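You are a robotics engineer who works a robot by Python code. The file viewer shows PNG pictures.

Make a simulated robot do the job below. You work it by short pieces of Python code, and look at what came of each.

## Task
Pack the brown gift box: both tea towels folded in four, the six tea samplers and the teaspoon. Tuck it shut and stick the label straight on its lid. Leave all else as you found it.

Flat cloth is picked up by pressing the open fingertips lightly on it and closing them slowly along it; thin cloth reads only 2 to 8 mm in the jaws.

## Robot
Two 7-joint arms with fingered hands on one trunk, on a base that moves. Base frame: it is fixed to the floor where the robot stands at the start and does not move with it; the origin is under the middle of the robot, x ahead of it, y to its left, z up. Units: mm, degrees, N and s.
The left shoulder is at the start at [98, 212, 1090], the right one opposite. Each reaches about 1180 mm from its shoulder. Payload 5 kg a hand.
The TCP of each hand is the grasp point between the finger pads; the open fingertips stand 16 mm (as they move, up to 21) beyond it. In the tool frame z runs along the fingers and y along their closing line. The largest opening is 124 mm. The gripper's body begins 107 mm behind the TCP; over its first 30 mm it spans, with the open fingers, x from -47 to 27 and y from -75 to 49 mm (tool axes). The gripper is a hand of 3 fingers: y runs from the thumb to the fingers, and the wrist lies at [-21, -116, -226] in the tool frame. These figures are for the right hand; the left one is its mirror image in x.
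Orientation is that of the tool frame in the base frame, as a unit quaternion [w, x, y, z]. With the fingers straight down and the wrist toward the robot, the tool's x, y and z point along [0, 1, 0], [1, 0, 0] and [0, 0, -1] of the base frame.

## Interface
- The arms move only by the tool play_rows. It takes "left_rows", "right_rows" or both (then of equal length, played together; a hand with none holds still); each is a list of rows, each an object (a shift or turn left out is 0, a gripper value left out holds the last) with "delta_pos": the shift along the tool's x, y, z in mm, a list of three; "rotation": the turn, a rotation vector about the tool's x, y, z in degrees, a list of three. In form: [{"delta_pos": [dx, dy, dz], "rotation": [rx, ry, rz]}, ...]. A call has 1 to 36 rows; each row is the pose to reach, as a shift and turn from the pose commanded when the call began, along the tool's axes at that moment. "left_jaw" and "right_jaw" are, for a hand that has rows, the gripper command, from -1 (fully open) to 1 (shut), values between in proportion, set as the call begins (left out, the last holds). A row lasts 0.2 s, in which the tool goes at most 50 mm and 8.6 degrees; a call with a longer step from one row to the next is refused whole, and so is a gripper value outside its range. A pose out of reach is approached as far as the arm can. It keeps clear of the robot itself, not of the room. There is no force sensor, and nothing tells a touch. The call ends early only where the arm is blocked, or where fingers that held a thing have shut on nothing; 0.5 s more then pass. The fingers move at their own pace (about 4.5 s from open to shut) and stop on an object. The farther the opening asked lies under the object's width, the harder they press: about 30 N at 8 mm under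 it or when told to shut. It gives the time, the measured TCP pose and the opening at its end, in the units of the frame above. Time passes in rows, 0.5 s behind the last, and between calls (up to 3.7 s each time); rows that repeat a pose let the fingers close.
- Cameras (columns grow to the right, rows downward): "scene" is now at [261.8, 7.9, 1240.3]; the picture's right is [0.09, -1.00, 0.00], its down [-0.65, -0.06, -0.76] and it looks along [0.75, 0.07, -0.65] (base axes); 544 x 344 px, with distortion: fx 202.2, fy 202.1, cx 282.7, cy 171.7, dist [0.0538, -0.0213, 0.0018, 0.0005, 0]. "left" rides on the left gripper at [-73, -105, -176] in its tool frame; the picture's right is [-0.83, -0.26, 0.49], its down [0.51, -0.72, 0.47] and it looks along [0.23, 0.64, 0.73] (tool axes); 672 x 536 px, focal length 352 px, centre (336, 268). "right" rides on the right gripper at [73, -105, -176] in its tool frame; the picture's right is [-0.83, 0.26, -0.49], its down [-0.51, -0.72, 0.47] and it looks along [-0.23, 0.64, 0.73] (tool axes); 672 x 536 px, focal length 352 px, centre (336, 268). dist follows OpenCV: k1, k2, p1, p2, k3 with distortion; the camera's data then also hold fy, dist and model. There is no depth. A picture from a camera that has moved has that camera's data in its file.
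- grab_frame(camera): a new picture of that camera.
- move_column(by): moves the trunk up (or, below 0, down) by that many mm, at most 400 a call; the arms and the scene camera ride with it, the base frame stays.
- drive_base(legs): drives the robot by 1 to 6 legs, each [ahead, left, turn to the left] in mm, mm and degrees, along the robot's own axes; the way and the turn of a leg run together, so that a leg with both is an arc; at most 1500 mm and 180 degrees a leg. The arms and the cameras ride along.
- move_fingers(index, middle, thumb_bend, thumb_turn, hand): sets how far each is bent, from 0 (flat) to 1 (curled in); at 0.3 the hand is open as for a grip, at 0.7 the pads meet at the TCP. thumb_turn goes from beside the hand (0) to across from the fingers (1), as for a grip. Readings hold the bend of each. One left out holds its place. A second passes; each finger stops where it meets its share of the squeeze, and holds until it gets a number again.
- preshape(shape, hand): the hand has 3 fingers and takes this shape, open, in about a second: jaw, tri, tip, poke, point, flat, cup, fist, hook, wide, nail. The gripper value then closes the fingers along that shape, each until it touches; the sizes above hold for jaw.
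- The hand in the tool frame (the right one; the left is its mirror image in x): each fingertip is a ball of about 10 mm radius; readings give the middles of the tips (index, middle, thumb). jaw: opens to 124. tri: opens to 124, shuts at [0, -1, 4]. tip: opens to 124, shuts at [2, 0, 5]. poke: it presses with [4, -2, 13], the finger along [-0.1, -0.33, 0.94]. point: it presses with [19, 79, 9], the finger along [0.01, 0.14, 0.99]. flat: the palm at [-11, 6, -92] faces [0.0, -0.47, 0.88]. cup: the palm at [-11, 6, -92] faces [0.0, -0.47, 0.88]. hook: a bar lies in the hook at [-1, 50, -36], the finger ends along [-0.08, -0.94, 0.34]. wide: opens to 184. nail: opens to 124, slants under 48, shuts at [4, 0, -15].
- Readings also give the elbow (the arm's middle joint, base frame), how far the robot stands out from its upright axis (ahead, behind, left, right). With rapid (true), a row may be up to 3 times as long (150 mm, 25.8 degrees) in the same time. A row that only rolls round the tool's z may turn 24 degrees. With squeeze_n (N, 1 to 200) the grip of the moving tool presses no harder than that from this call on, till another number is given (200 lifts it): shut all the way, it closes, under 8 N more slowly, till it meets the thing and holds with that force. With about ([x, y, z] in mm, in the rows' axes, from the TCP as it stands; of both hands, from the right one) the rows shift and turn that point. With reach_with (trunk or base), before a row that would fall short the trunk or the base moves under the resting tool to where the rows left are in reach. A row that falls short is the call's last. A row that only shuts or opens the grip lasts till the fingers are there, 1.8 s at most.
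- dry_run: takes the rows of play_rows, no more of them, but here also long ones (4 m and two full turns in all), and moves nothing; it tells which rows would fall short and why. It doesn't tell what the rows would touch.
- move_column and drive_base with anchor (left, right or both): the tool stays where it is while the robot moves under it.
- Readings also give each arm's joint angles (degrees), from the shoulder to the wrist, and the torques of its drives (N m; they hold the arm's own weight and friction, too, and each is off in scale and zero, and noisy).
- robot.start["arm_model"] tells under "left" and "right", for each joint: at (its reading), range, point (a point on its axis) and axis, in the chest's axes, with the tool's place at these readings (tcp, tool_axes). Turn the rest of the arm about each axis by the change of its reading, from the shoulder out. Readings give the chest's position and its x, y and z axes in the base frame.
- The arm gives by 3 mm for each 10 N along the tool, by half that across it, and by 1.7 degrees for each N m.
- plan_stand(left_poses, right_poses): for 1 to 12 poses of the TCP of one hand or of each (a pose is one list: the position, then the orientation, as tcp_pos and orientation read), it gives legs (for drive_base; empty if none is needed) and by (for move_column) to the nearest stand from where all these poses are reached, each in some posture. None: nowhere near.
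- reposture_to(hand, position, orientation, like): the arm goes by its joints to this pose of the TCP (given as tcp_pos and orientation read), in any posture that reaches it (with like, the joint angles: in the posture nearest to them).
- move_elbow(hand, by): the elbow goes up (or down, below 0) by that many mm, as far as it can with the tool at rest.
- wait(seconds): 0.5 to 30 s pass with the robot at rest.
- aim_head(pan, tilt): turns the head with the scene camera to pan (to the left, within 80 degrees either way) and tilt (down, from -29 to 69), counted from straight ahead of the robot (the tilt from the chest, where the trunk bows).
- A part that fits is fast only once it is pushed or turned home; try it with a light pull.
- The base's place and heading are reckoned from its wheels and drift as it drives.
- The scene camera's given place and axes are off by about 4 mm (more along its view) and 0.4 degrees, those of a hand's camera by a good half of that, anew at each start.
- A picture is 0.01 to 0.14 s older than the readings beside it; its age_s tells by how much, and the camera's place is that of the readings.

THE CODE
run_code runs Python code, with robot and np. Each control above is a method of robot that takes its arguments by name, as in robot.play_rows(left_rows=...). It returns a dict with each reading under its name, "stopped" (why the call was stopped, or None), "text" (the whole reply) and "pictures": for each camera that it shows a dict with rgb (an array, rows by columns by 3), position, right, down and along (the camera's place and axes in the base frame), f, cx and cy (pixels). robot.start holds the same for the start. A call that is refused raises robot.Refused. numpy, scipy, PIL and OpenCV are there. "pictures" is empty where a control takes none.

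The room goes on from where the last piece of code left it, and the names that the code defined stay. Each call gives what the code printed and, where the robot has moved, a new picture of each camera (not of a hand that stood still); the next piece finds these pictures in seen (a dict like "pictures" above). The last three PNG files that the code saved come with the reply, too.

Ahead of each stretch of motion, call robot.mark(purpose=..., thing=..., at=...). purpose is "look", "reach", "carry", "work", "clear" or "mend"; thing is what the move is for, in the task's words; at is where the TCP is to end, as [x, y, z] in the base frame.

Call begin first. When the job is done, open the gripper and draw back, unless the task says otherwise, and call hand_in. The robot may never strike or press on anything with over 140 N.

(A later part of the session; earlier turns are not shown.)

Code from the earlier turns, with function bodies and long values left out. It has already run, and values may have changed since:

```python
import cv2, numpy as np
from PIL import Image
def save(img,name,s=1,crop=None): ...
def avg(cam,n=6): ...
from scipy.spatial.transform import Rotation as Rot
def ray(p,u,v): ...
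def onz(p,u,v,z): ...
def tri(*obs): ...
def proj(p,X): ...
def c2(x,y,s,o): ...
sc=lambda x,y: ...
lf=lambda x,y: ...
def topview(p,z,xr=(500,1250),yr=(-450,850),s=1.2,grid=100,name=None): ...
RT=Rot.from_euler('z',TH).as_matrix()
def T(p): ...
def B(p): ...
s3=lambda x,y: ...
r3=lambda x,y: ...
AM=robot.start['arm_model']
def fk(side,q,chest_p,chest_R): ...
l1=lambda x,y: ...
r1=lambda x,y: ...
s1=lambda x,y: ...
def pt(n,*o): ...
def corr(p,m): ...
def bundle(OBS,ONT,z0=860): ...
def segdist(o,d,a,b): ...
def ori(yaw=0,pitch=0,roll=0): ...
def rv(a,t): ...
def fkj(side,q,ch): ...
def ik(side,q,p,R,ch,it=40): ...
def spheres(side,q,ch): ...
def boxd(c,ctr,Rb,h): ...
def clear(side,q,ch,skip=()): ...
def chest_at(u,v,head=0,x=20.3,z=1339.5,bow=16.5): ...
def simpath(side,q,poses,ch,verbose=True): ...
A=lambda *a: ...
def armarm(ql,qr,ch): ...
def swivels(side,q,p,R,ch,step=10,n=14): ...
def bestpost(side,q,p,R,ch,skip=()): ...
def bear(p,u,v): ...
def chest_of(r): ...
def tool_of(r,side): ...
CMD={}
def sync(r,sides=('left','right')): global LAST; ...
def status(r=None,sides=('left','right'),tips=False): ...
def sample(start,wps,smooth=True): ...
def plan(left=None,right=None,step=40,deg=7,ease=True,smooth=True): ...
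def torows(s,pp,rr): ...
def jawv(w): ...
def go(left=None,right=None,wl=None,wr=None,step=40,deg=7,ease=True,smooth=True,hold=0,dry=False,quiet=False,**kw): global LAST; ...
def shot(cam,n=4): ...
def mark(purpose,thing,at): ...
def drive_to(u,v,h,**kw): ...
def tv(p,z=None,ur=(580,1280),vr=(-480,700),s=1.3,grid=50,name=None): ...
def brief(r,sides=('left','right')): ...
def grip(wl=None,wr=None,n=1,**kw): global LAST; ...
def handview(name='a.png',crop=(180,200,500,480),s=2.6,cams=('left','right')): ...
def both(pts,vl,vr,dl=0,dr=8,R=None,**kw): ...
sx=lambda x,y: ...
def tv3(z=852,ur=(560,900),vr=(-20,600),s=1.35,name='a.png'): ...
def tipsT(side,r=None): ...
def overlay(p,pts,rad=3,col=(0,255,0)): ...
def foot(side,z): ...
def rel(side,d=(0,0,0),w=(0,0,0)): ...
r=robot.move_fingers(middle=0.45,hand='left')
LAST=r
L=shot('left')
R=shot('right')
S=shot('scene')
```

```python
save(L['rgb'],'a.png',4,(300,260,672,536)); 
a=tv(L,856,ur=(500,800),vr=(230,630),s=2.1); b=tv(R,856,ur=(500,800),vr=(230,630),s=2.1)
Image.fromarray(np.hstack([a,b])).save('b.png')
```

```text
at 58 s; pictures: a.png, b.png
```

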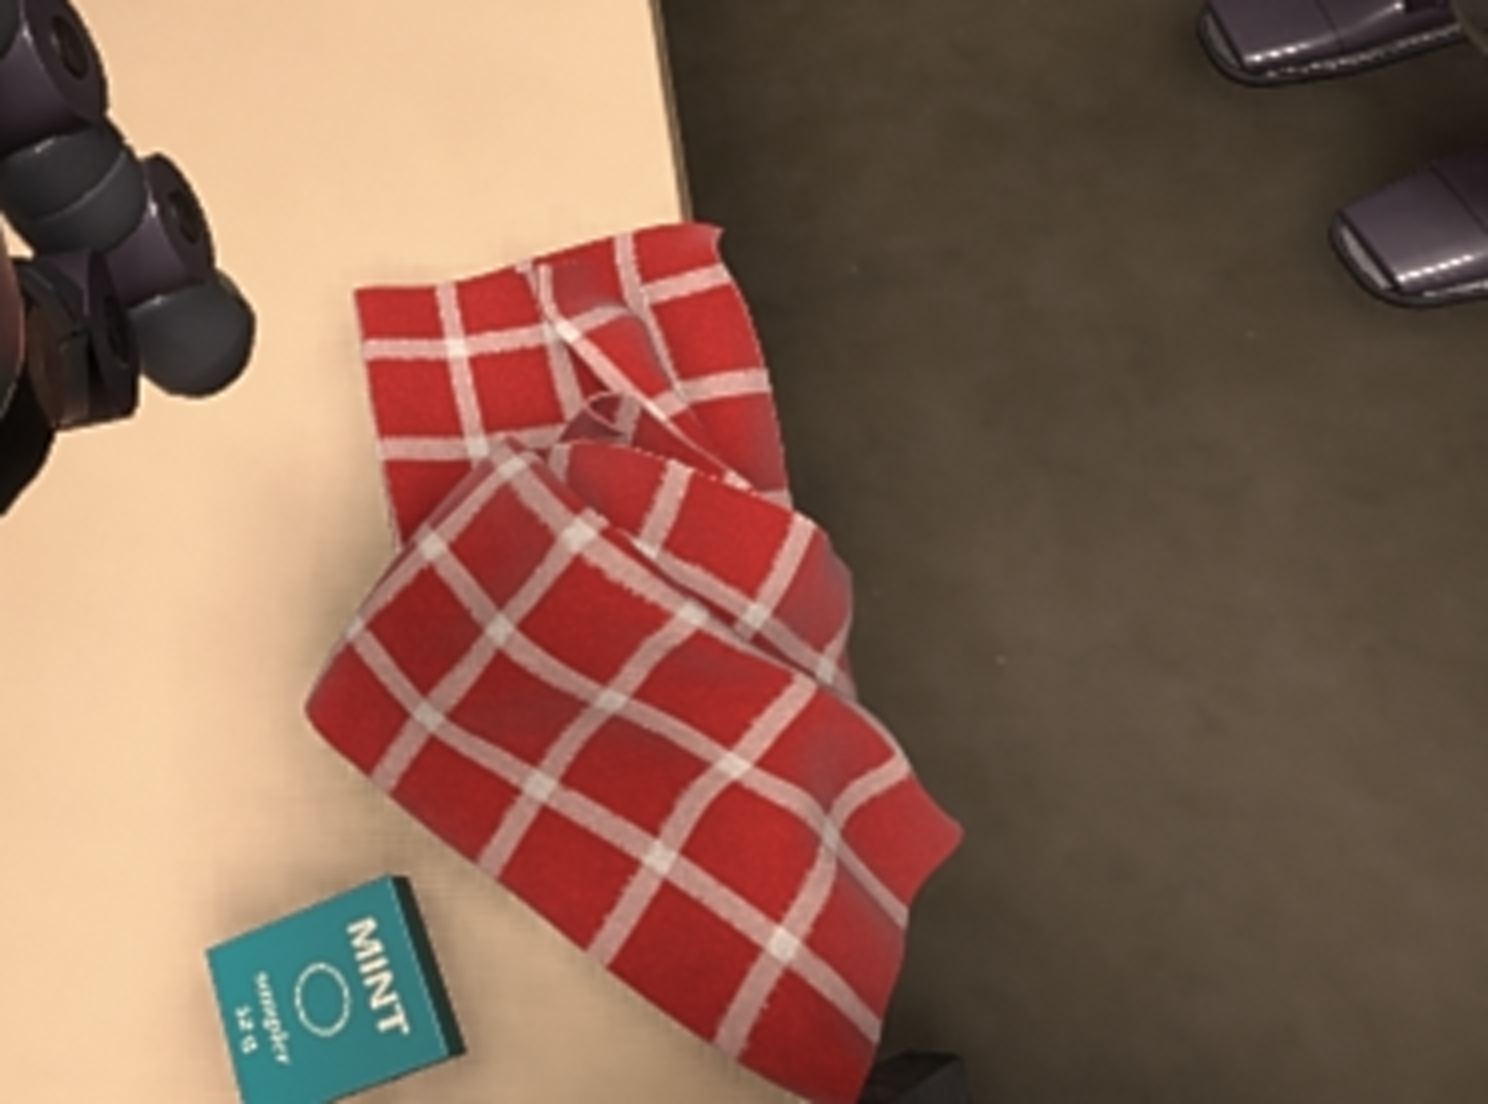

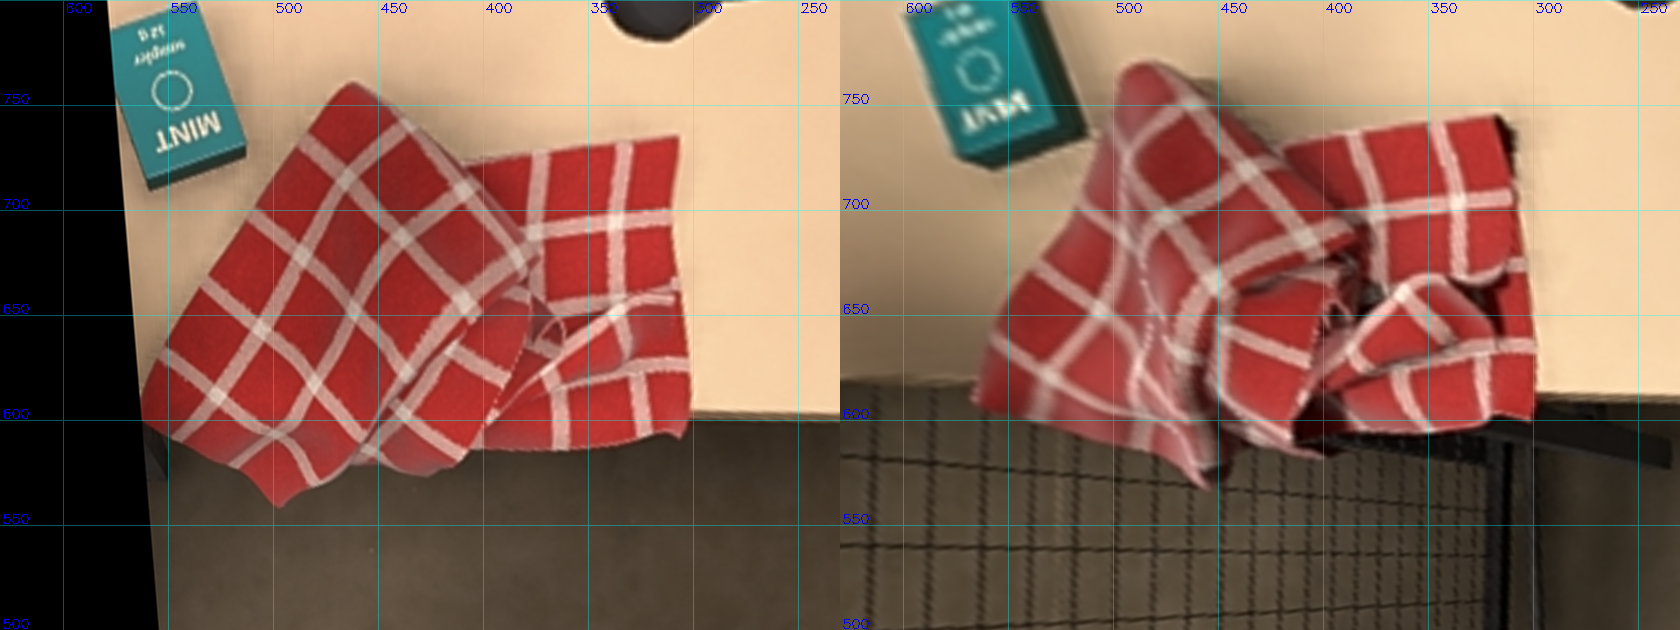

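```python
Lx=lambda x,y:(L,*c2(x,y,4,(300,260))); Rx=lambda x,y:(R,*c2(x,y,3.5,(150,0))); Sx=lambda x,y:(S,*c2(x,y,5,(120,100)))
pt('tipA',Lx(962,830),Rx(152,697),Sx(268,617))
pt('tipA LR',Lx(962,830),Rx(152,697))
pt('tipA LS',Lx(962,830),Sx(268,617))
pt('crease end',Rx(255,570),Sx(207,517))
pt('NR',Lx(721,230),Rx(178,972),Sx(507,622))
pt('B',Lx(850,580),Rx(167,790),Sx(358,617))
S=shot('scene',10)
save(S['rgb'],'a.png',14,(150,170,250,235)); save(R['rgb'],'b.png',10,(180,150,310,295))
```

```text
tipA [567.3 494.5 809.4] [6.4, 5.3, 1.4]
tipA LR [566.8 494.8 807.6] [5.8, 5.8]
tipA LS [564.  493.9 813.1] [3.5, 3.5]
crease end [609.7 566.  853.2] [1.0, 1.0]
NR [598.5 303.4 851.7] [6.2, 2.6, 3.9]
B [582.1 422.6 824.4] [5.8, 4.3, 1.6]
at 58 s; pictures: a.png, b.png
```

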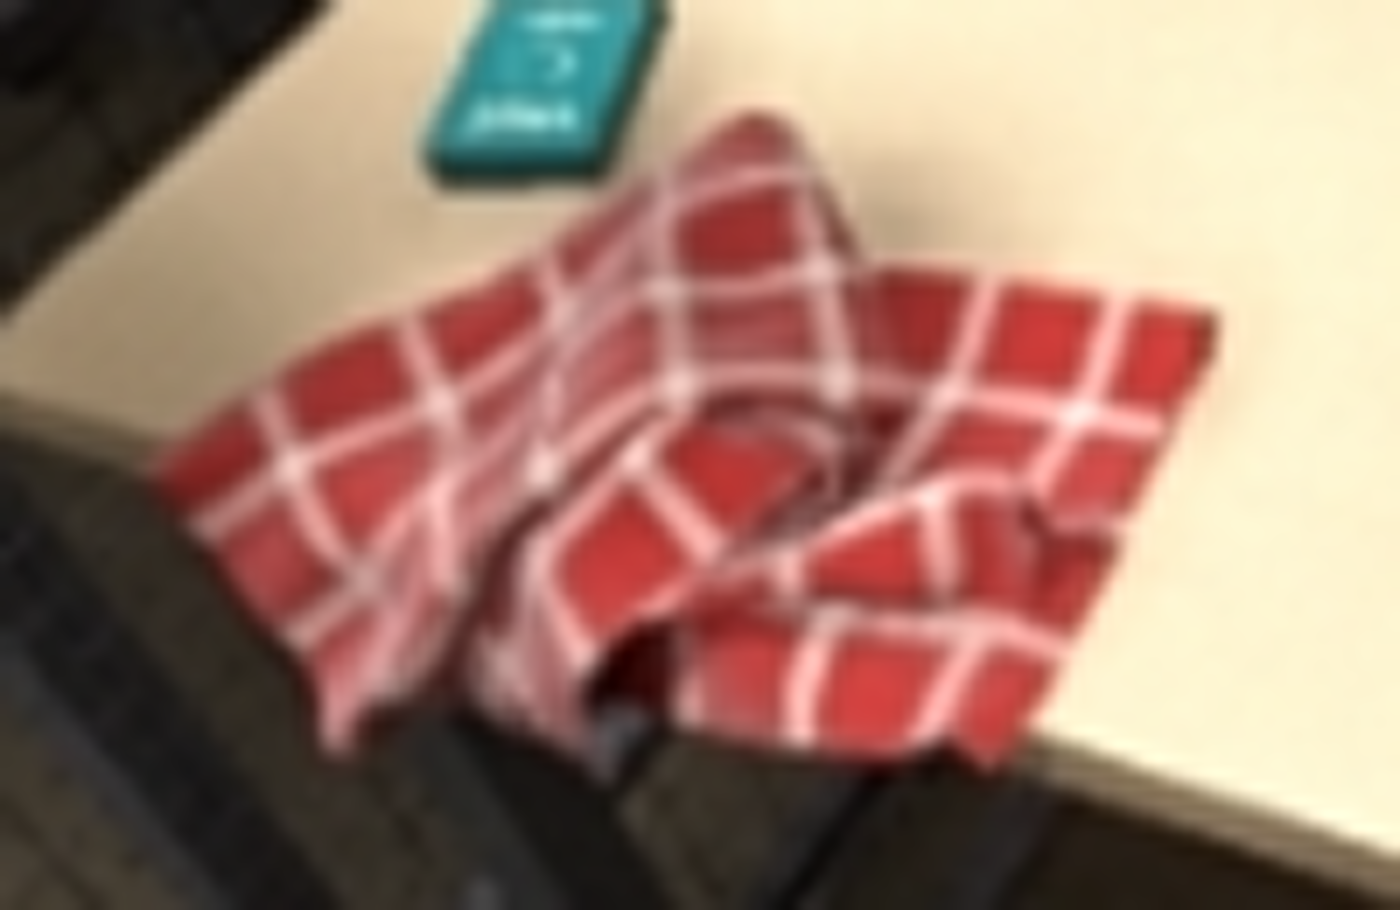

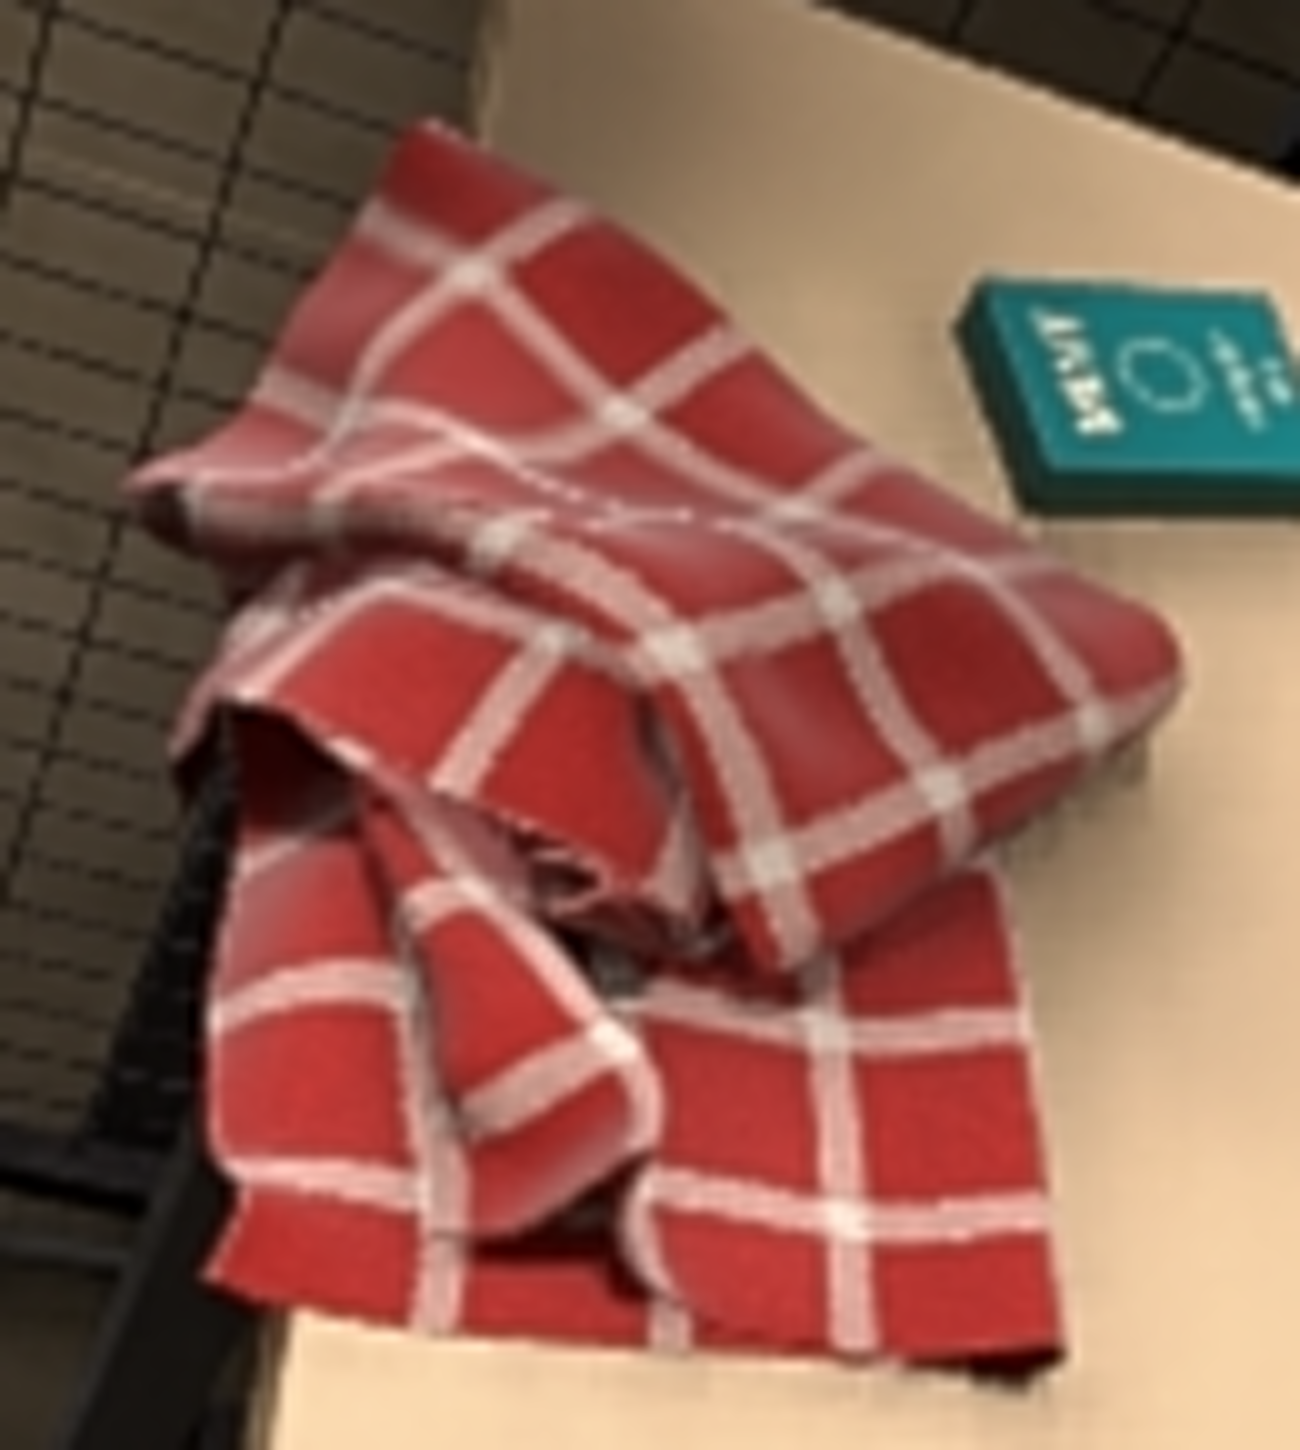

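```python
ch=chest_of(LAST)
def from_fingers(c,Rm,w,x=0): return np.array(c,float)-Rm@np.array([x,(w+20)/2,4.5])
Rg=ori(25,50)
pg=from_fingers([618,322,862],Rg,44); print(pg)
wp=[(A(590,220,1040),ori(45,28)),(pg+[-10,-5,45],Rg)]
qr=simpath('right',LAST['right_joint angles'],wp+[(pg,Rg),(A(680,280,1150),ori(30,55)),(A(740,280,1450),ori(30,60))],ch)
go(None,wp+[(pg,Rg)],dry=True)
go(None,wp+[(pg,Rg),(A(680,280,1150),ori(30,55)),(A(740,280,1450),ori(30,60))],dry=True);
```

```text
[596.2 311.9 840.4]
right [ 590.  220. 1040.] err 114 q [ 154.  -20. -146.  136. -160.   67.  -17.] elb [ 519.  -35. 1641.] {'sign': (208, 'palm'), 'table': (235, 'thumb'), 'bfront': (357, 'knuckle')}
right [586.2 306.9 885.4] err 58 q [ 107.  -22. -137.  110. -163.  107.  -37.] elb [ 629.    3. 1314.] {'table': (105, 'thumb'), 'sign': (170, 'elbow'), 'bfront': (350, 'elbow')}
right [596.2 311.9 840.4] err 72 q [ 104.  -22. -138.  105. -163.  104.  -37.] elb [ 627.    2. 1285.] {'table': (70, 'knuckle'), 'sign': (149, 'elbow'), 'bfront': (328, 'elbow')}
right [ 680.  280. 1150.] err 0 q [ 143.  -18. -136.  125. -163.   96.  -26.] elb [ 575.  -37. 1579.] {'table': (283, 'thumb'), 'sign': (287, 'fore'), 'fence': (445, 'knuckle')}
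right [ 740.  280. 1450.] err 0 q [ 167.    1. -125.  121. -155.   70.  -39.] elb [ 478. -206. 1740.] {'sign': (415, 'wrist'), 'fence': (448, 'knuckle'), 'flaps': (532, 'thumb')}
12 rows: right hand would fall short: row 6, 7, 8, 9, 10, 11, 12 (row 6: joint 5 at its end (1 is at the shoulder); short by 40.0 mm and 7.0 degrees; another posture of the arm reaches the last pose; with reach_with the robot looks for a place from which the rows are in reach)
right fingertips at the last pose, as now bent (base frame): [[522.0, 436.0, 843.0], [535.0, 415.0, 842.0], [520.0, 422.0, 833.0]]
30 rows: right hand would fall short: row 6, 7, 8, 9, 10, 11, 12, 13, 14, 15, 16, 17, 18, 19, 20, 21, 22, 23 (row 6: joint 5 at its end (1 is at the shoulder); short by 27.0 mm and 5.0 degrees; another posture of the arm reaches the last pose; with reach_with the robot looks for a place from which the rows are in reach)
right fingertips at the last pose, as now bent (base frame): [[669.0, 433.0, 1454.0], [684.0, 414.0, 1452.0], [669.0, 420.0, 1442.0]]
at 58 s; pictures: scene
```

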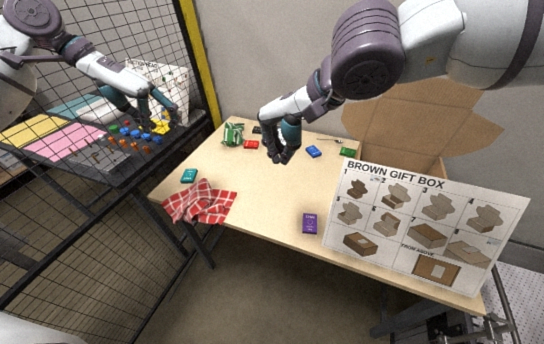

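```python
def allik(side,p,Rm,ch,seeds):
    out=[]
    for q in seeds:
        for x in swivels(side,q,p,Rm,ch,step=14,n=12):
            lo,hi=np.array(AM[side]['range']).T
            out.append((min((x-lo).min(),(hi-x).min()),x))
    return out
qn=np.array(LAST['right_joint angles']); qf=A(70,30,-60,110,30,-60,50)
for yaw,pit in [(25,50),(45,50),(60,50),(70,45)]:
    Rg=ori(yaw,pit); pg=from_fingers([618,322,862],Rg,44)
    for nm,seed in (('now',A(80,10,-90,100,-120,60,-90)),('flip',qf)):
        c=allik('right',pg,Rg,ch,[seed])
        if c:
            m,x=max(c,key=lambda t:t[0]); print(yaw,pit,nm,round(m),np.round(x),np.round(fkj('right',x,ch)[2][3]),clear('right',x,ch))
        else: print(yaw,pit,nm,None)
```

```text
25 50 now None
25 50 flip 30 [ 43.   7. -89. 100. -60. -75.  86.] [ 442. -251.  903.] {'table': (50, 'knuckle'), 'sign': (108, 'elbow'), 'bfront': (353, 'elbow')}
45 50 now None
45 50 flip 39 [ 44.  16. -86. 105. -56. -50.  86.] [ 460. -327.  918.] {'table': (41, 'knuckle'), 'sign': (94, 'elbow'), 'bfront': (335, 'elbow')}
60 50 now None
60 50 flip 39 [ 38.  19. -73. 105. -49. -23.  75.] [ 425. -360.  906.] {'table': (23, 'thumb'), 'sign': (79, 'fore'), 'bfront': (328, 'fore')}
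70 45 now None
70 45 flip 39 [ 61.  23. -94. 105. -45. -26.  93.] [ 568. -370. 1010.] {'table': (8, 'thumb'), 'sign': (26, 'fore'), 'bfront': (229, 'elbow')}
at 58 s; pictures: none, as the robot has not moved
```

```python
def jpath(side,q0,q1,ch,n=10,other=None):
    q0=np.array(q0,float)
    for t in np.linspace(0,1,n+1):
        q=q0+(q1-q0)*t; tcp,_,pts,_=fkj(side,q,ch)
        o=LAST[('left' if side=='right' else 'right')+'_joint angles'] if other is None else other
        print(round(t,1),np.round(tcp),np.round(pts[3]),clear(side,q,ch),armarm(q,o,ch) if side=='left' else armarm(o,q,ch))
def quatB(Rm):
    x,y,z,w=Rot.from_matrix(RT@Rm).as_quat(); return [float(w),float(x),float(y),float(z)]
def repost(side,p,Rm,like):
    global LAST
    r=robot.reposture_to(hand=side,position=[float(x) for x in B(p)],orientation=quatB(Rm),like=[float(x) for x in like]); LAST=r
    CMD[side]=(np.array(p,float),Rm); status(r,[side]); return r
Rg=ori(35,50); ppre=A(600,260,1010)
c=allik('right',ppre,Rg,ch,[qf])
for m,x in sorted(c,key=lambda t:fkj('right',t[1],ch)[2][3][2])[::2]: print(round(m),np.round(x),np.round(fkj('right',x,ch)[2][3]),clear('right',x,ch))
m,q1=max(c,key=lambda t:t[0]); jpath('right',qn,q1,ch)
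```

```text
18 [ 15.   2. -55. 126. -43. -45.  35.] [ 240. -249.  854.] {'table': (172, 'thumb'), 'sign': (232, 'fore'), 'bfront': (437, 'palm')}
18 [ 22.   6. -60. 126. -44. -51.  43.] [ 297. -274.  859.] {'table': (172, 'thumb'), 'sign': (210, 'fore'), 'bfront': (437, 'palm')}
18 [ 29.  10. -66. 126. -45. -57.  51.] [ 356. -294.  872.] {'table': (164, 'elbow'), 'sign': (188, 'elbow'), 'bfront': (415, 'fore')}
18 [ 37.  13. -73. 126. -45. -63.  58.] [ 415. -307.  893.] {'table': (109, 'elbow'), 'sign': (132, 'elbow'), 'bfront': (380, 'elbow')}
4 [ -7. -19. -39. 126. -16. -28. -15.] [  49. -109.  917.] {'table': (172, 'thumb'), 'sign': (270, 'wrist'), 'bfront': (437, 'palm')}
1 [-10. -22. -38. 126. -11. -27. -23.] [ 34. -91. 931.] {'table': (172, 'thumb'), 'sign': (270, 'wrist'), 'bfront': (437, 'palm')}
18 [ 61.  16. -93. 126. -40. -81.  77.] [ 571. -306.  999.] {'sign': (37, 'elbow'), 'table': (68, 'elbow'), 'bfront': (225, 'elbow')}
18 [  77.   13. -107.  126.  -33.  -91.   91.] [ 646. -273. 1094.] {'sign': (21, 'elbow'), 'table': (159, 'elbow'), 'bfront': (178, 'elbow')}
16 [  92.    7. -119.  126.  -25.  -99.  106.] [ 688. -217. 1199.] {'sign': (40, 'elbow'), 'table': (172, 'thumb'), 'bfront': (210, 'elbow')}
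10 [ 105.   -2. -129.  126.  -14. -105.  122.] [ 694. -144. 1302.] {'sign': (119, 'elbow'), 'table': (172, 'thumb'), 'bfront': (291, 'elbow')}
8 [ 117.  -13. -137.  126.   -1. -107.  140.] [ 662.  -63. 1392.] {'table': (172, 'thumb'), 'sign': (197, 'fore'), 'lid': (354, 'elbow')}
1 [ 125.  -22. -142.  126.    8. -106.  153.] [ 616.   -1. 1445.] {'table': (172, 'thumb'), 'sign': (240, 'fore'), 'bfront': (406, 'fore')}
0.0 [ 641.   88. 1196.] [ 612. -451. 1554.] {'sign': (221, 'thumb'), 'table': (400, 'knuckle'), 'bfront': (401, 'thumb')} (256, 'knuckle', 'knuckle')
0.1 [ 544.  163. 1169.] [ 662. -415. 1479.] {'sign': (247, 'wrist'), 'table': (358, 'knuckle'), 'lid': (386, 'elbow')} (207, 'knuckle', 'knuckle')
0.2 [ 459.  224. 1183.] [ 692. -381. 1389.] {'sign': (190, 'fore'), 'lid': (322, 'elbow'), 'table': (341, 'knuckle')} (186, 'knuckle', 'knuckle')
0.3 [ 404.  270. 1226.] [ 700. -350. 1291.] {'sign': (106, 'elbow'), 'bfront': (278, 'elbow'), 'bright': (281, 'elbow')} (185, 'knuckle', 'knuckle')
0.4 [ 392.  301. 1279.] [ 684. -322. 1190.] {'sign': (38, 'elbow'), 'bfront': (206, 'elbow'), 'bright': (214, 'elbow')} (191, 'knuckle', 'knuckle')
0.5 [ 420.  319. 1318.] [ 644. -298. 1094.] {'sign': (23, 'elbow'), 'table': (159, 'elbow'), 'bfront': (179, 'elbow')} (174, 'upper', 'knuckle')
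0.6 [ 475.  325. 1325.] [ 581. -278. 1007.] {'sign': (32, 'elbow'), 'table': (74, 'elbow'), 'bfront': (215, 'elbow')} (174, 'upper', 'knuckle')
0.7 [ 537.  321. 1292.] [ 500. -260.  937.] {'table': (52, 'elbow'), 'sign': (67, 'elbow'), 'bfront': (295, 'elbow')} (164, 'knuckle', 'knuckle')
0.8 [ 588.  308. 1221.] [ 403. -246.  886.] {'table': (120, 'elbow'), 'sign': (143, 'elbow'), 'bfront': (382, 'fore')} (148, 'knuckle', 'knuckle')
0.9 [ 612.  287. 1122.] [ 297. -233.  860.] {'table': (192, 'fore'), 'sign': (211, 'fore'), 'fence': (429, 'knuckle')} (162, 'knuckle', 'knuckle')
1.0 [ 600.  260. 1010.] [ 187. -221.  858.] {'table': (172, 'thumb'), 'sign': (250, 'fore'), 'bfront': (437, 'palm')} (230, 'knuckle', 'knuckle')
at 58 s; pictures: none, as the robot has not moved
```

```python
q1=A(37,13,-73,126,-45,-63,58)
Rg=ori(35,50); ppre=A(595,285,980); q1,e=ik('right',q1,ppre,Rg,ch); jpath('right',qn,q1,ch,6)
mark('mend','red tea towel',[596,312,840])
r=repost('right',ppre,Rg,q1)
L=shot('left'); R=shot('right'); S=shot('scene')
a=tv(L,852,ur=(540,740),vr=(230,430),s=4); b=tv(R,852,ur=(540,740),vr=(230,430),s=4)
Image.fromarray(np.hstack([a,b])).save('b.png')
```

```text
0.0 [ 641.   88. 1196.] [ 612. -451. 1554.] {'sign': (221, 'thumb'), 'table': (400, 'knuckle'), 'bfront': (401, 'thumb')} (256, 'knuckle', 'knuckle')
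0.2 [ 526.  200. 1185.] [ 672. -411. 1448.] {'sign': (217, 'fore'), 'table': (350, 'knuckle'), 'lid': (363, 'elbow')} (190, 'knuckle', 'knuckle')
0.3 [ 477.  277. 1234.] [ 696. -376. 1322.] {'sign': (136, 'elbow'), 'lid': (302, 'elbow'), 'bfront': (308, 'elbow')} (165, 'knuckle', 'knuckle')
0.5 [ 511.  315. 1265.] [ 680. -346. 1190.] {'sign': (41, 'elbow'), 'bfront': (208, 'elbow'), 'bright': (212, 'elbow')} (160, 'knuckle', 'knuckle')
0.7 [ 578.  322. 1224.] [ 623. -323. 1065.] {'sign': (26, 'elbow'), 'table': (130, 'elbow'), 'bfront': (187, 'elbow')} (157, 'knuckle', 'knuckle')
0.8 [ 615.  310. 1115.] [ 528. -305.  960.] {'table': (49, 'elbow'), 'sign': (54, 'elbow'), 'bfront': (267, 'elbow')} (165, 'knuckle', 'knuckle')
1.0 [595. 285. 980.] [ 404. -292.  888.] {'table': (119, 'elbow'), 'sign': (142, 'elbow'), 'bfront': (391, 'elbow')} (237, 'knuckle', 'knuckle')
t 63.7 stopped None base [163.0, -26.0, 20.4] chest [ 178.7  -56.6 1339.3]
right tcp [594.5 285.3 980. ] err [-0.5  0.3  0. ] [0.1 0.1 0.1] w 0.0 elb [ 619.5 -260.9 1053.9] q [  72.   11. -105.  120.  -37.  -88.   89.] {'sign': (23, 'elbow'), 'bfront': (187, 'elbow'), 'bright': (217, 'elbow')}
at 64 s; pictures: scene, right, b.png
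```

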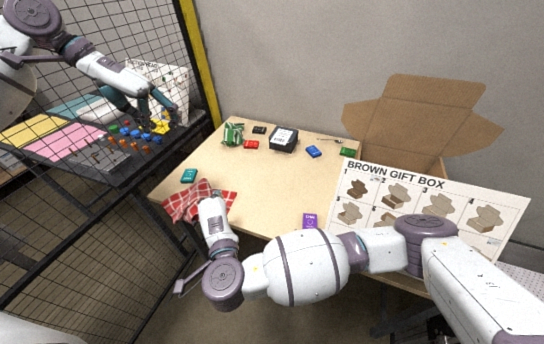

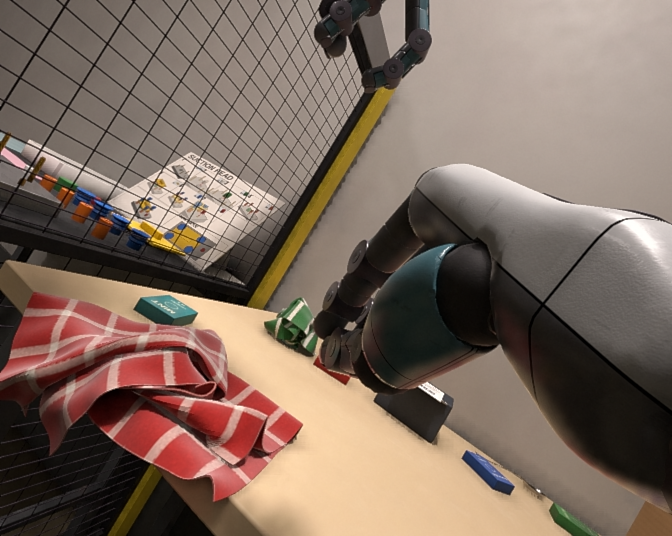

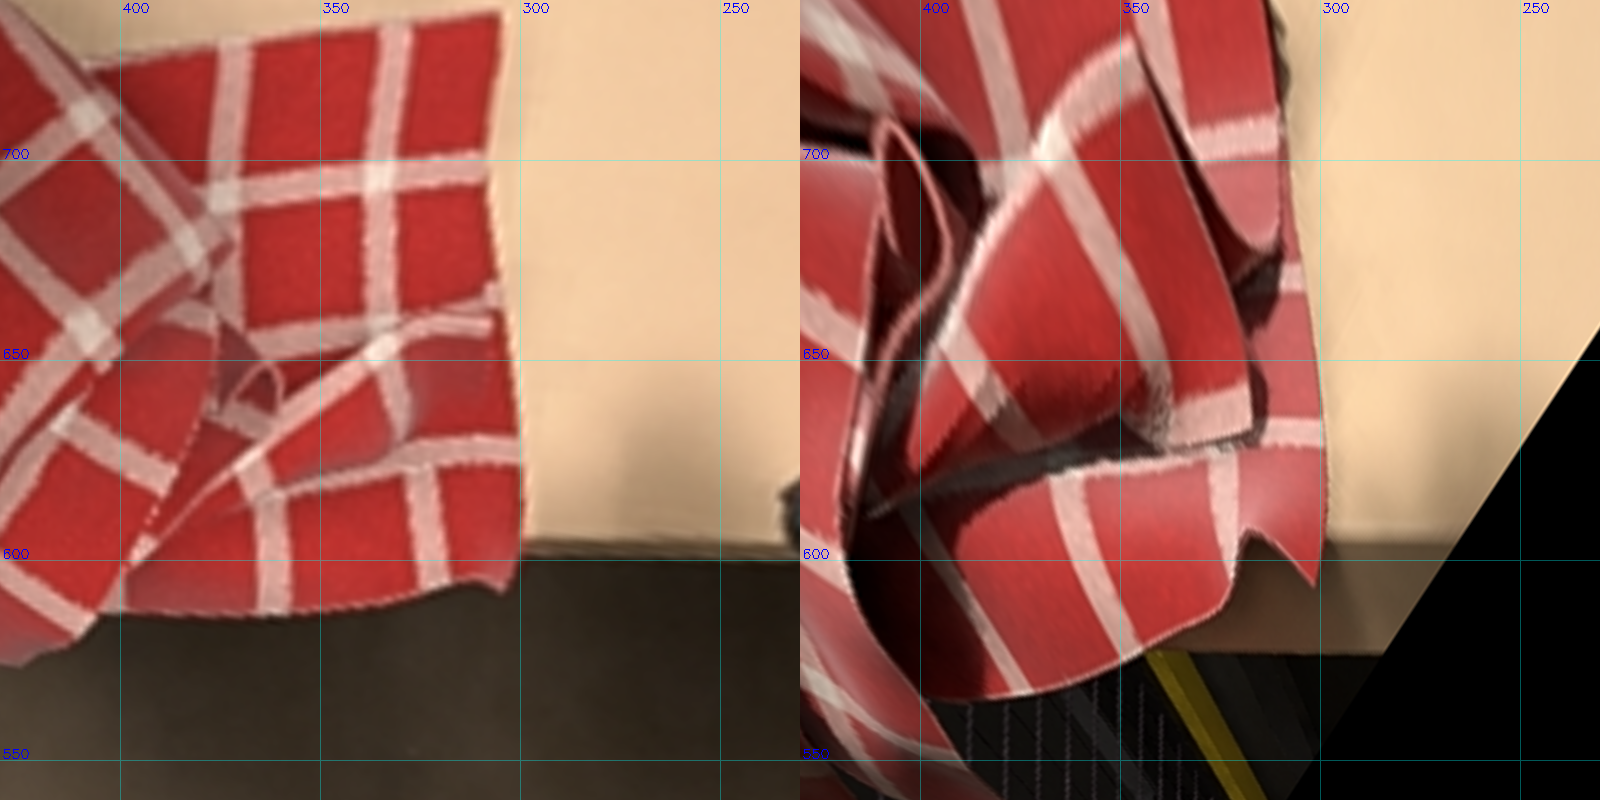

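```python
Rg=ori(35,50); pg=from_fingers([618,320,862],Rg,44); print(pg)
wp=[(pg+[-22,-10,70],Rg),(pg+[-18,-8,16],Rg),(pg+[0,0,9],Rg)]
simpath('right',LAST['right_joint angles'],wp,ch)
d=go(None,wp,dry=True)
if 'every row' in d['text']:
    r=go(None,wp,wr=44,step=18); print(tipsT('right'))
    R=shot('right'); L=shot('left')
    b=overlay(R,foot('right',852)); a=overlay(L,foot('right',852))
    save(b['rgb'],'a.png',4,(150,200,450,480)); save(a['rgb'],'b.png',5,(380,230,600,400))
```

```text
[598.3 306.2 840.4]
right [576.3 296.2 910.4] err 0 q [  67.    9. -109.  114.  -43.  -87.   94.] elb [ 595. -250. 1023.] {'sign': (28, 'elbow'), 'table': (88, 'elbow'), 'bfront': (204, 'elbow')}
right [580.3 298.2 856.4] err 0 q [  65.    9. -111.  107.  -46.  -84.   99.] elb [ 582. -249. 1007.] {'sign': (32, 'elbow'), 'table': (69, 'knuckle'), 'bfront': (215, 'elbow')}
right [598.3 306.2 849.4] err 0 q [  66.    9. -111.  105.  -45.  -82.  100.] elb [ 585. -246. 1011.] {'sign': (32, 'elbow'), 'table': (53, 'knuckle'), 'bfront': (213, 'elbow')}
5 rows: every row is in reach
t 66.3 stopped None base [163.0, -26.1, 20.4] chest [ 178.6  -56.7 1339.5]
right tcp [598.2 305.9 849.2] err [-0.1 -0.3 -0.2] [ 0. -0. -0.] w 45.4 elb [ 584.9 -245.6 1010.9] q [  66.    8. -111.  105.  -45.  -82.  100.] {'sign': (32, 'elbow'), 'bfront': (213, 'elbow'), 'bleft': (241, 'elbow')}
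[[612.8 326.1 871.2]
 [627.3 306.3 870.4]
 [583.  295.5 822.3]]
at 66 s; pictures: scene, right, a.png, b.png
```

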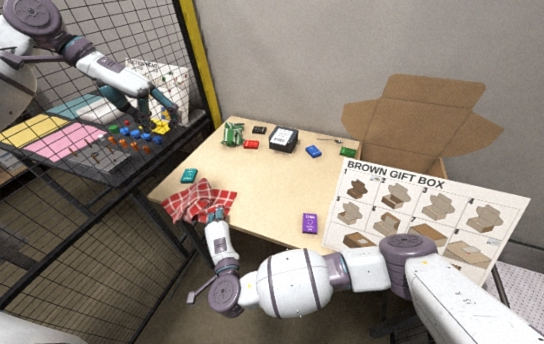

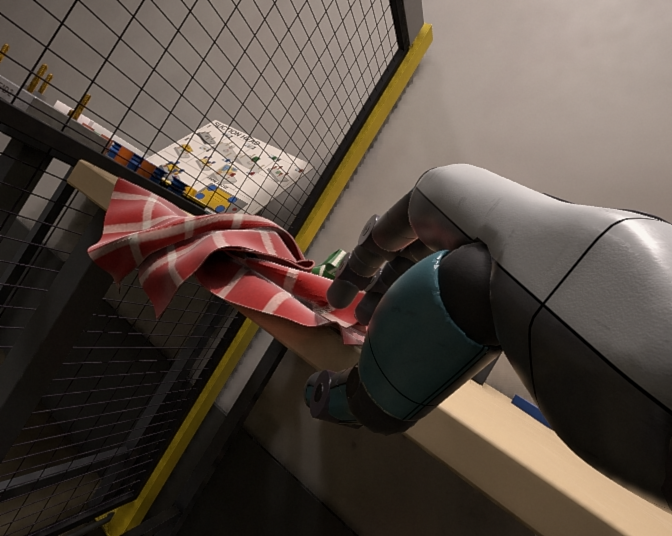

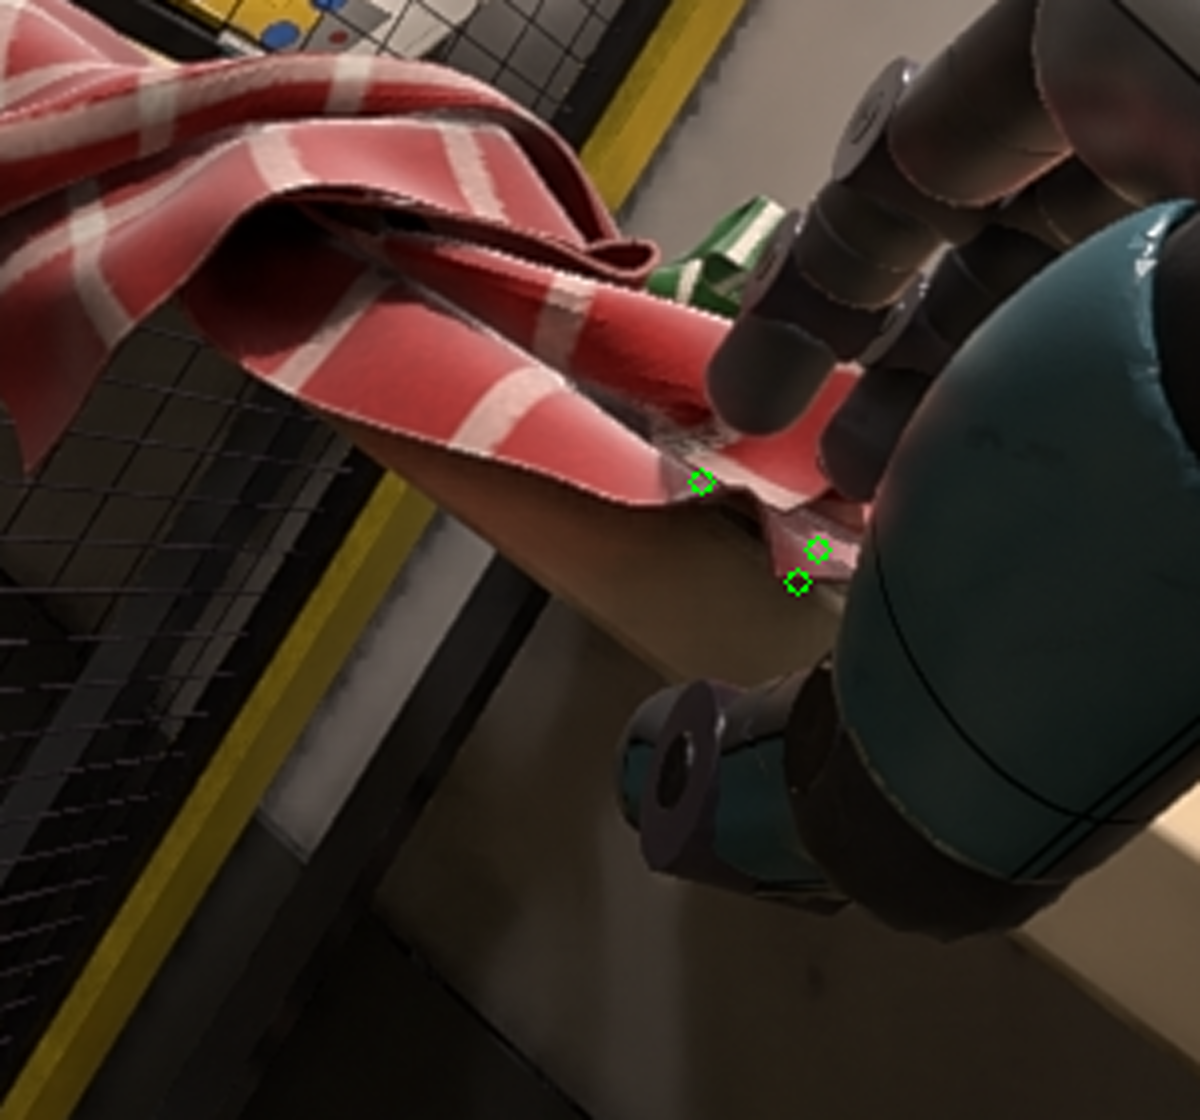

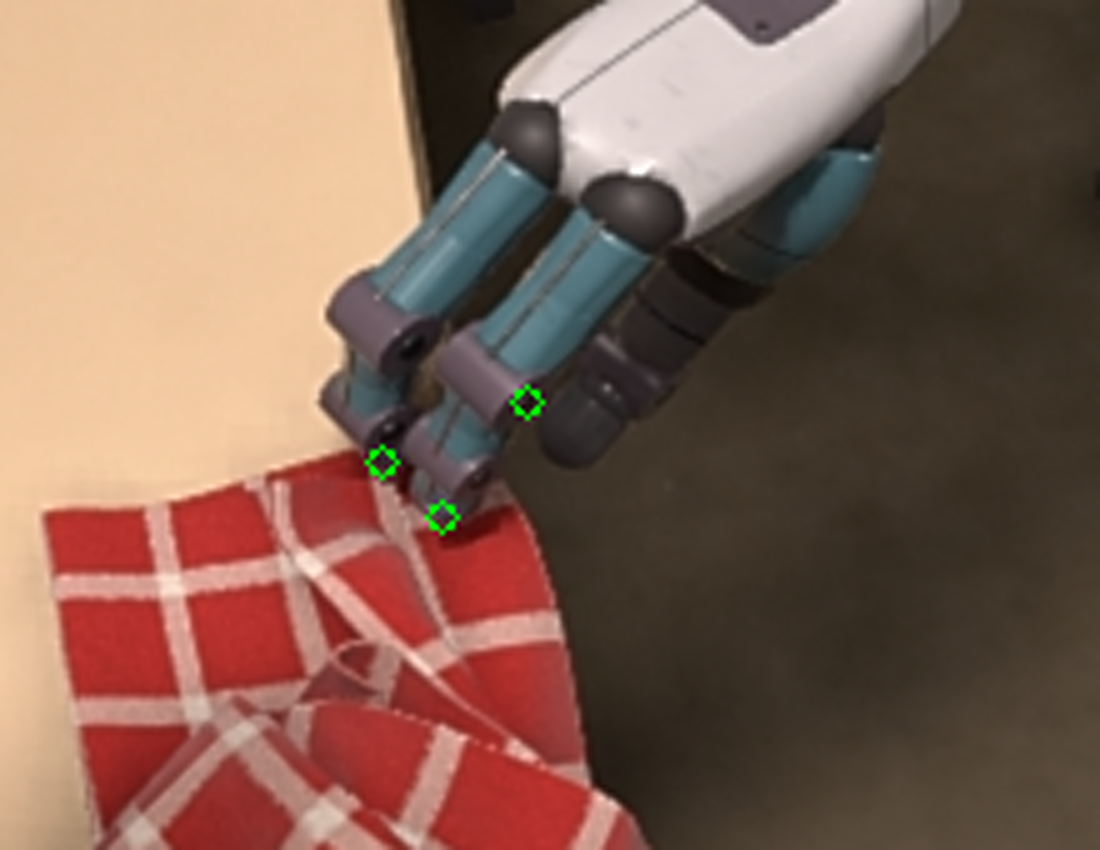

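```python
r=go(None,[(pg+[0,3,-2],Rg)],step=6,quiet=True); brief(r,['right'])
r=go(None,[(pg+[-19,3,-2],Rg)],step=5,quiet=True); brief(r,['right']); print(tipsT('right'))
R=shot('right'); L=shot('left')
Image.fromarray(np.hstack([cv2.resize(R['rgb'][230:470,180:420],None,fx=3.5,fy=3.5,interpolation=cv2.INTER_CUBIC),cv2.resize(L['rgb'][250:418,400:568],None,fx=5,fy=5,interpolation=cv2.INTER_CUBIC)])).save('a.png')
```

```text
right cmd [598.3 309.2 838.4] err [0.3 0.1 0.4] [ 0.1 -0.1  0.1] w 45.4 [[8.2, 32.0, 4.0], [-16.4, 31.7, 4.9], [0.2, -32.4, 3.2]] [25.42, -7.0, 13.27, 8.87, -1.78, -0.9, 0.18]
right cmd [579.3 309.2 838.4] err [-0.2 -0.5  0. ] [-0.1  0.  -0. ] w 45.4 [[8.2, 32.0, 4.0], [-16.4, 31.7, 4.9], [0.2, -32.4, 3.2]] [25.31, -8.53, 12.75, 10.39, -1.63, -0.92, 0.17]
[[593.8 329.  860.3]
 [608.3 309.2 859.5]
 [563.9 298.3 811.5]]
at 68 s; pictures: scene, right, a.png
```

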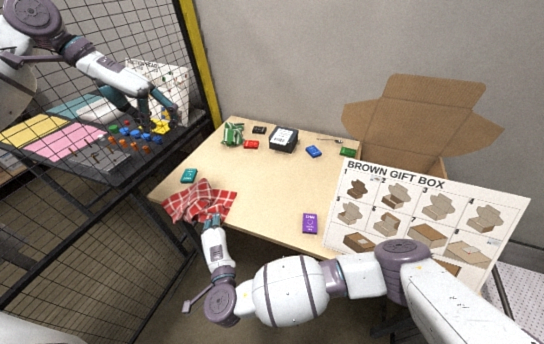

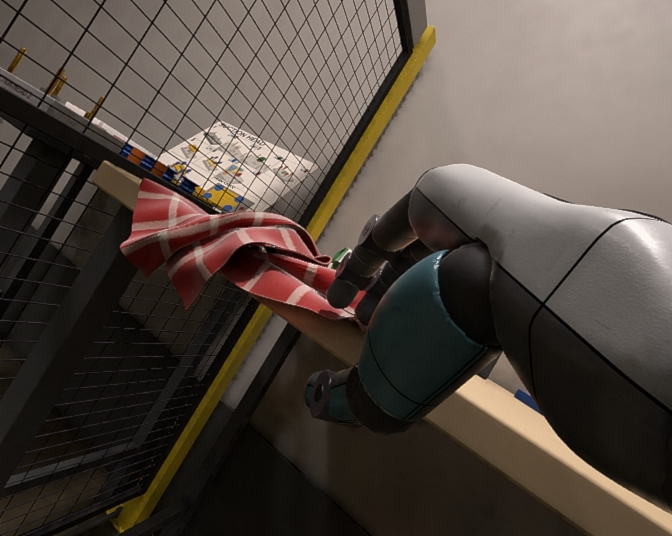

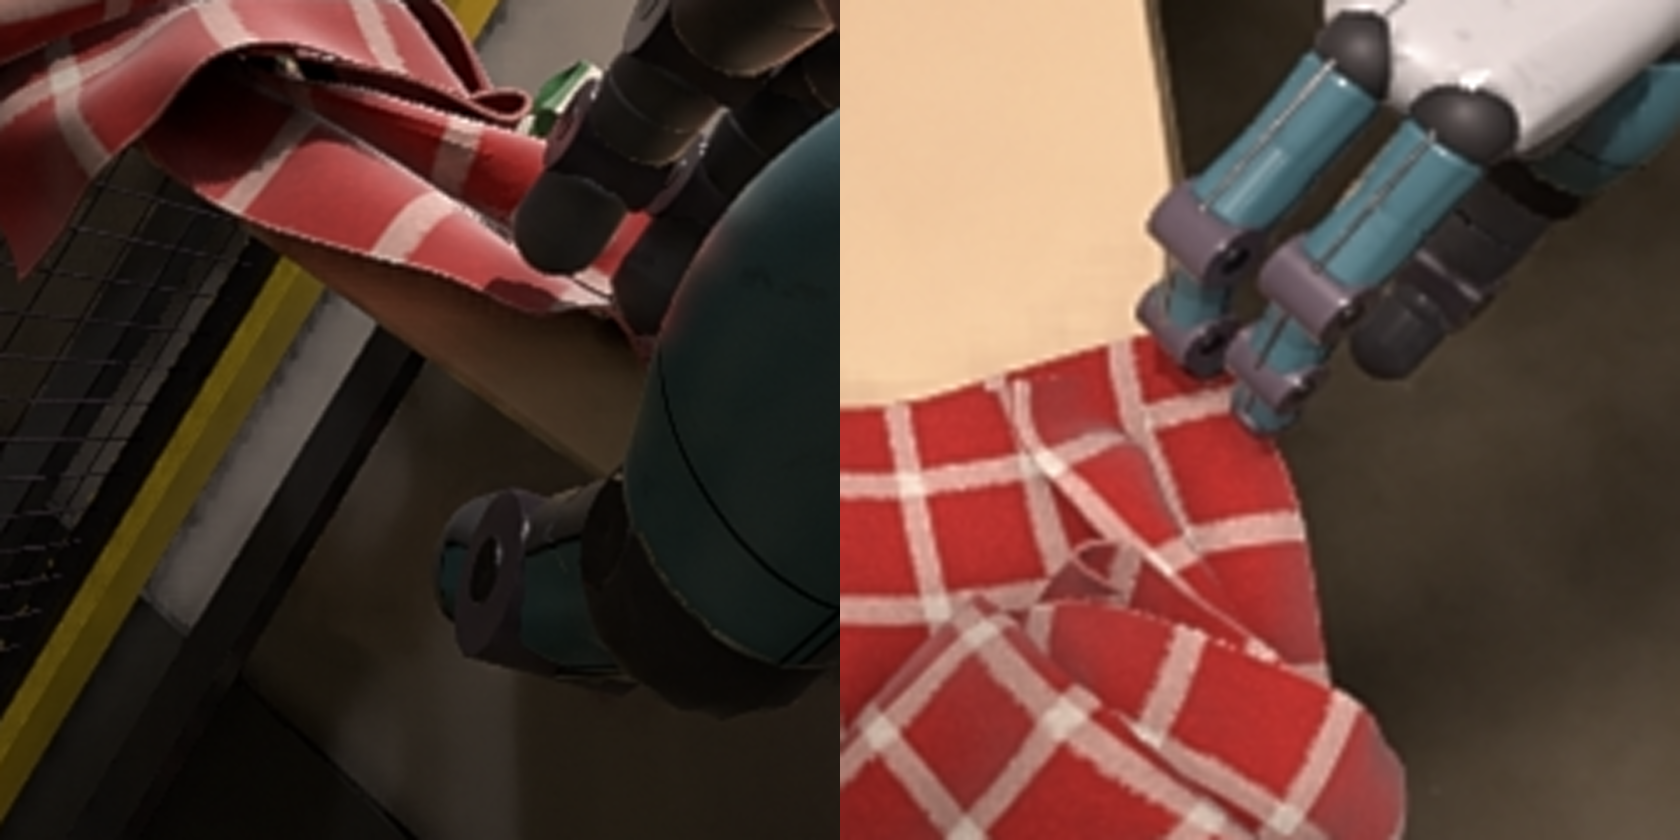

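```python
def zerr(side): return tool_of(LAST,side)[0][2]-CMD[side][0][2]
r=go(None,[(pg+[-8,3,1],Rg),(pg+[1,3,0],Rg),(pg+[1,3,-6],Rg)],step=6,quiet=True); brief(r,['right'])
if zerr('right')<1.3:
    r=go(None,[rel('right',w=(0,0,-2.5))],quiet=True); brief(r,['right'])
if zerr('right')>=1.2:
    r=go(None,[rel('right',w=(-21,0,0))],step=5,quiet=True); brief(r,['right']); print(tipsT('right'))
R=shot('right'); L=shot('left')
Image.fromarray(np.hstack([cv2.resize(R['rgb'][230:470,180:420],None,fx=3.5,fy=3.5,interpolation=cv2.INTER_CUBIC),cv2.resize(L['rgb'][250:418,400:568],None,fx=5,fy=5,interpolation=cv2.INTER_CUBIC)])).save('a.png')
```

```text
right cmd [599.3 309.2 834.4] err [-0.1 -0.3  1.8] [ 0.2 -0.2  0.1] w 46.1 [[8.7, 31.6, 5.0], [-15.4, 33.5, 4.9], [0.2, -32.4, 3.2]] [23.11, -5.07, 11.52, 8.51, -0.64, -0.8, 0.19]
right cmd [578.3 309.2 834.4] err [ 0.2 -0.2  1.4] [ 0.1 -0.3  0. ] w 45.1 [[8.2, 31.7, 4.8], [-14.9, 30.8, 4.9], [0.2, -32.4, 3.2]] [23.1, -6.78, 11.91, 9.01, -0.7, -0.65, 0.14]
[[593.4 329.5 857.1]
 [606.3 310.3 856.4]
 [563.5 298.7 808.8]]
at 72 s; pictures: scene, a.png
```

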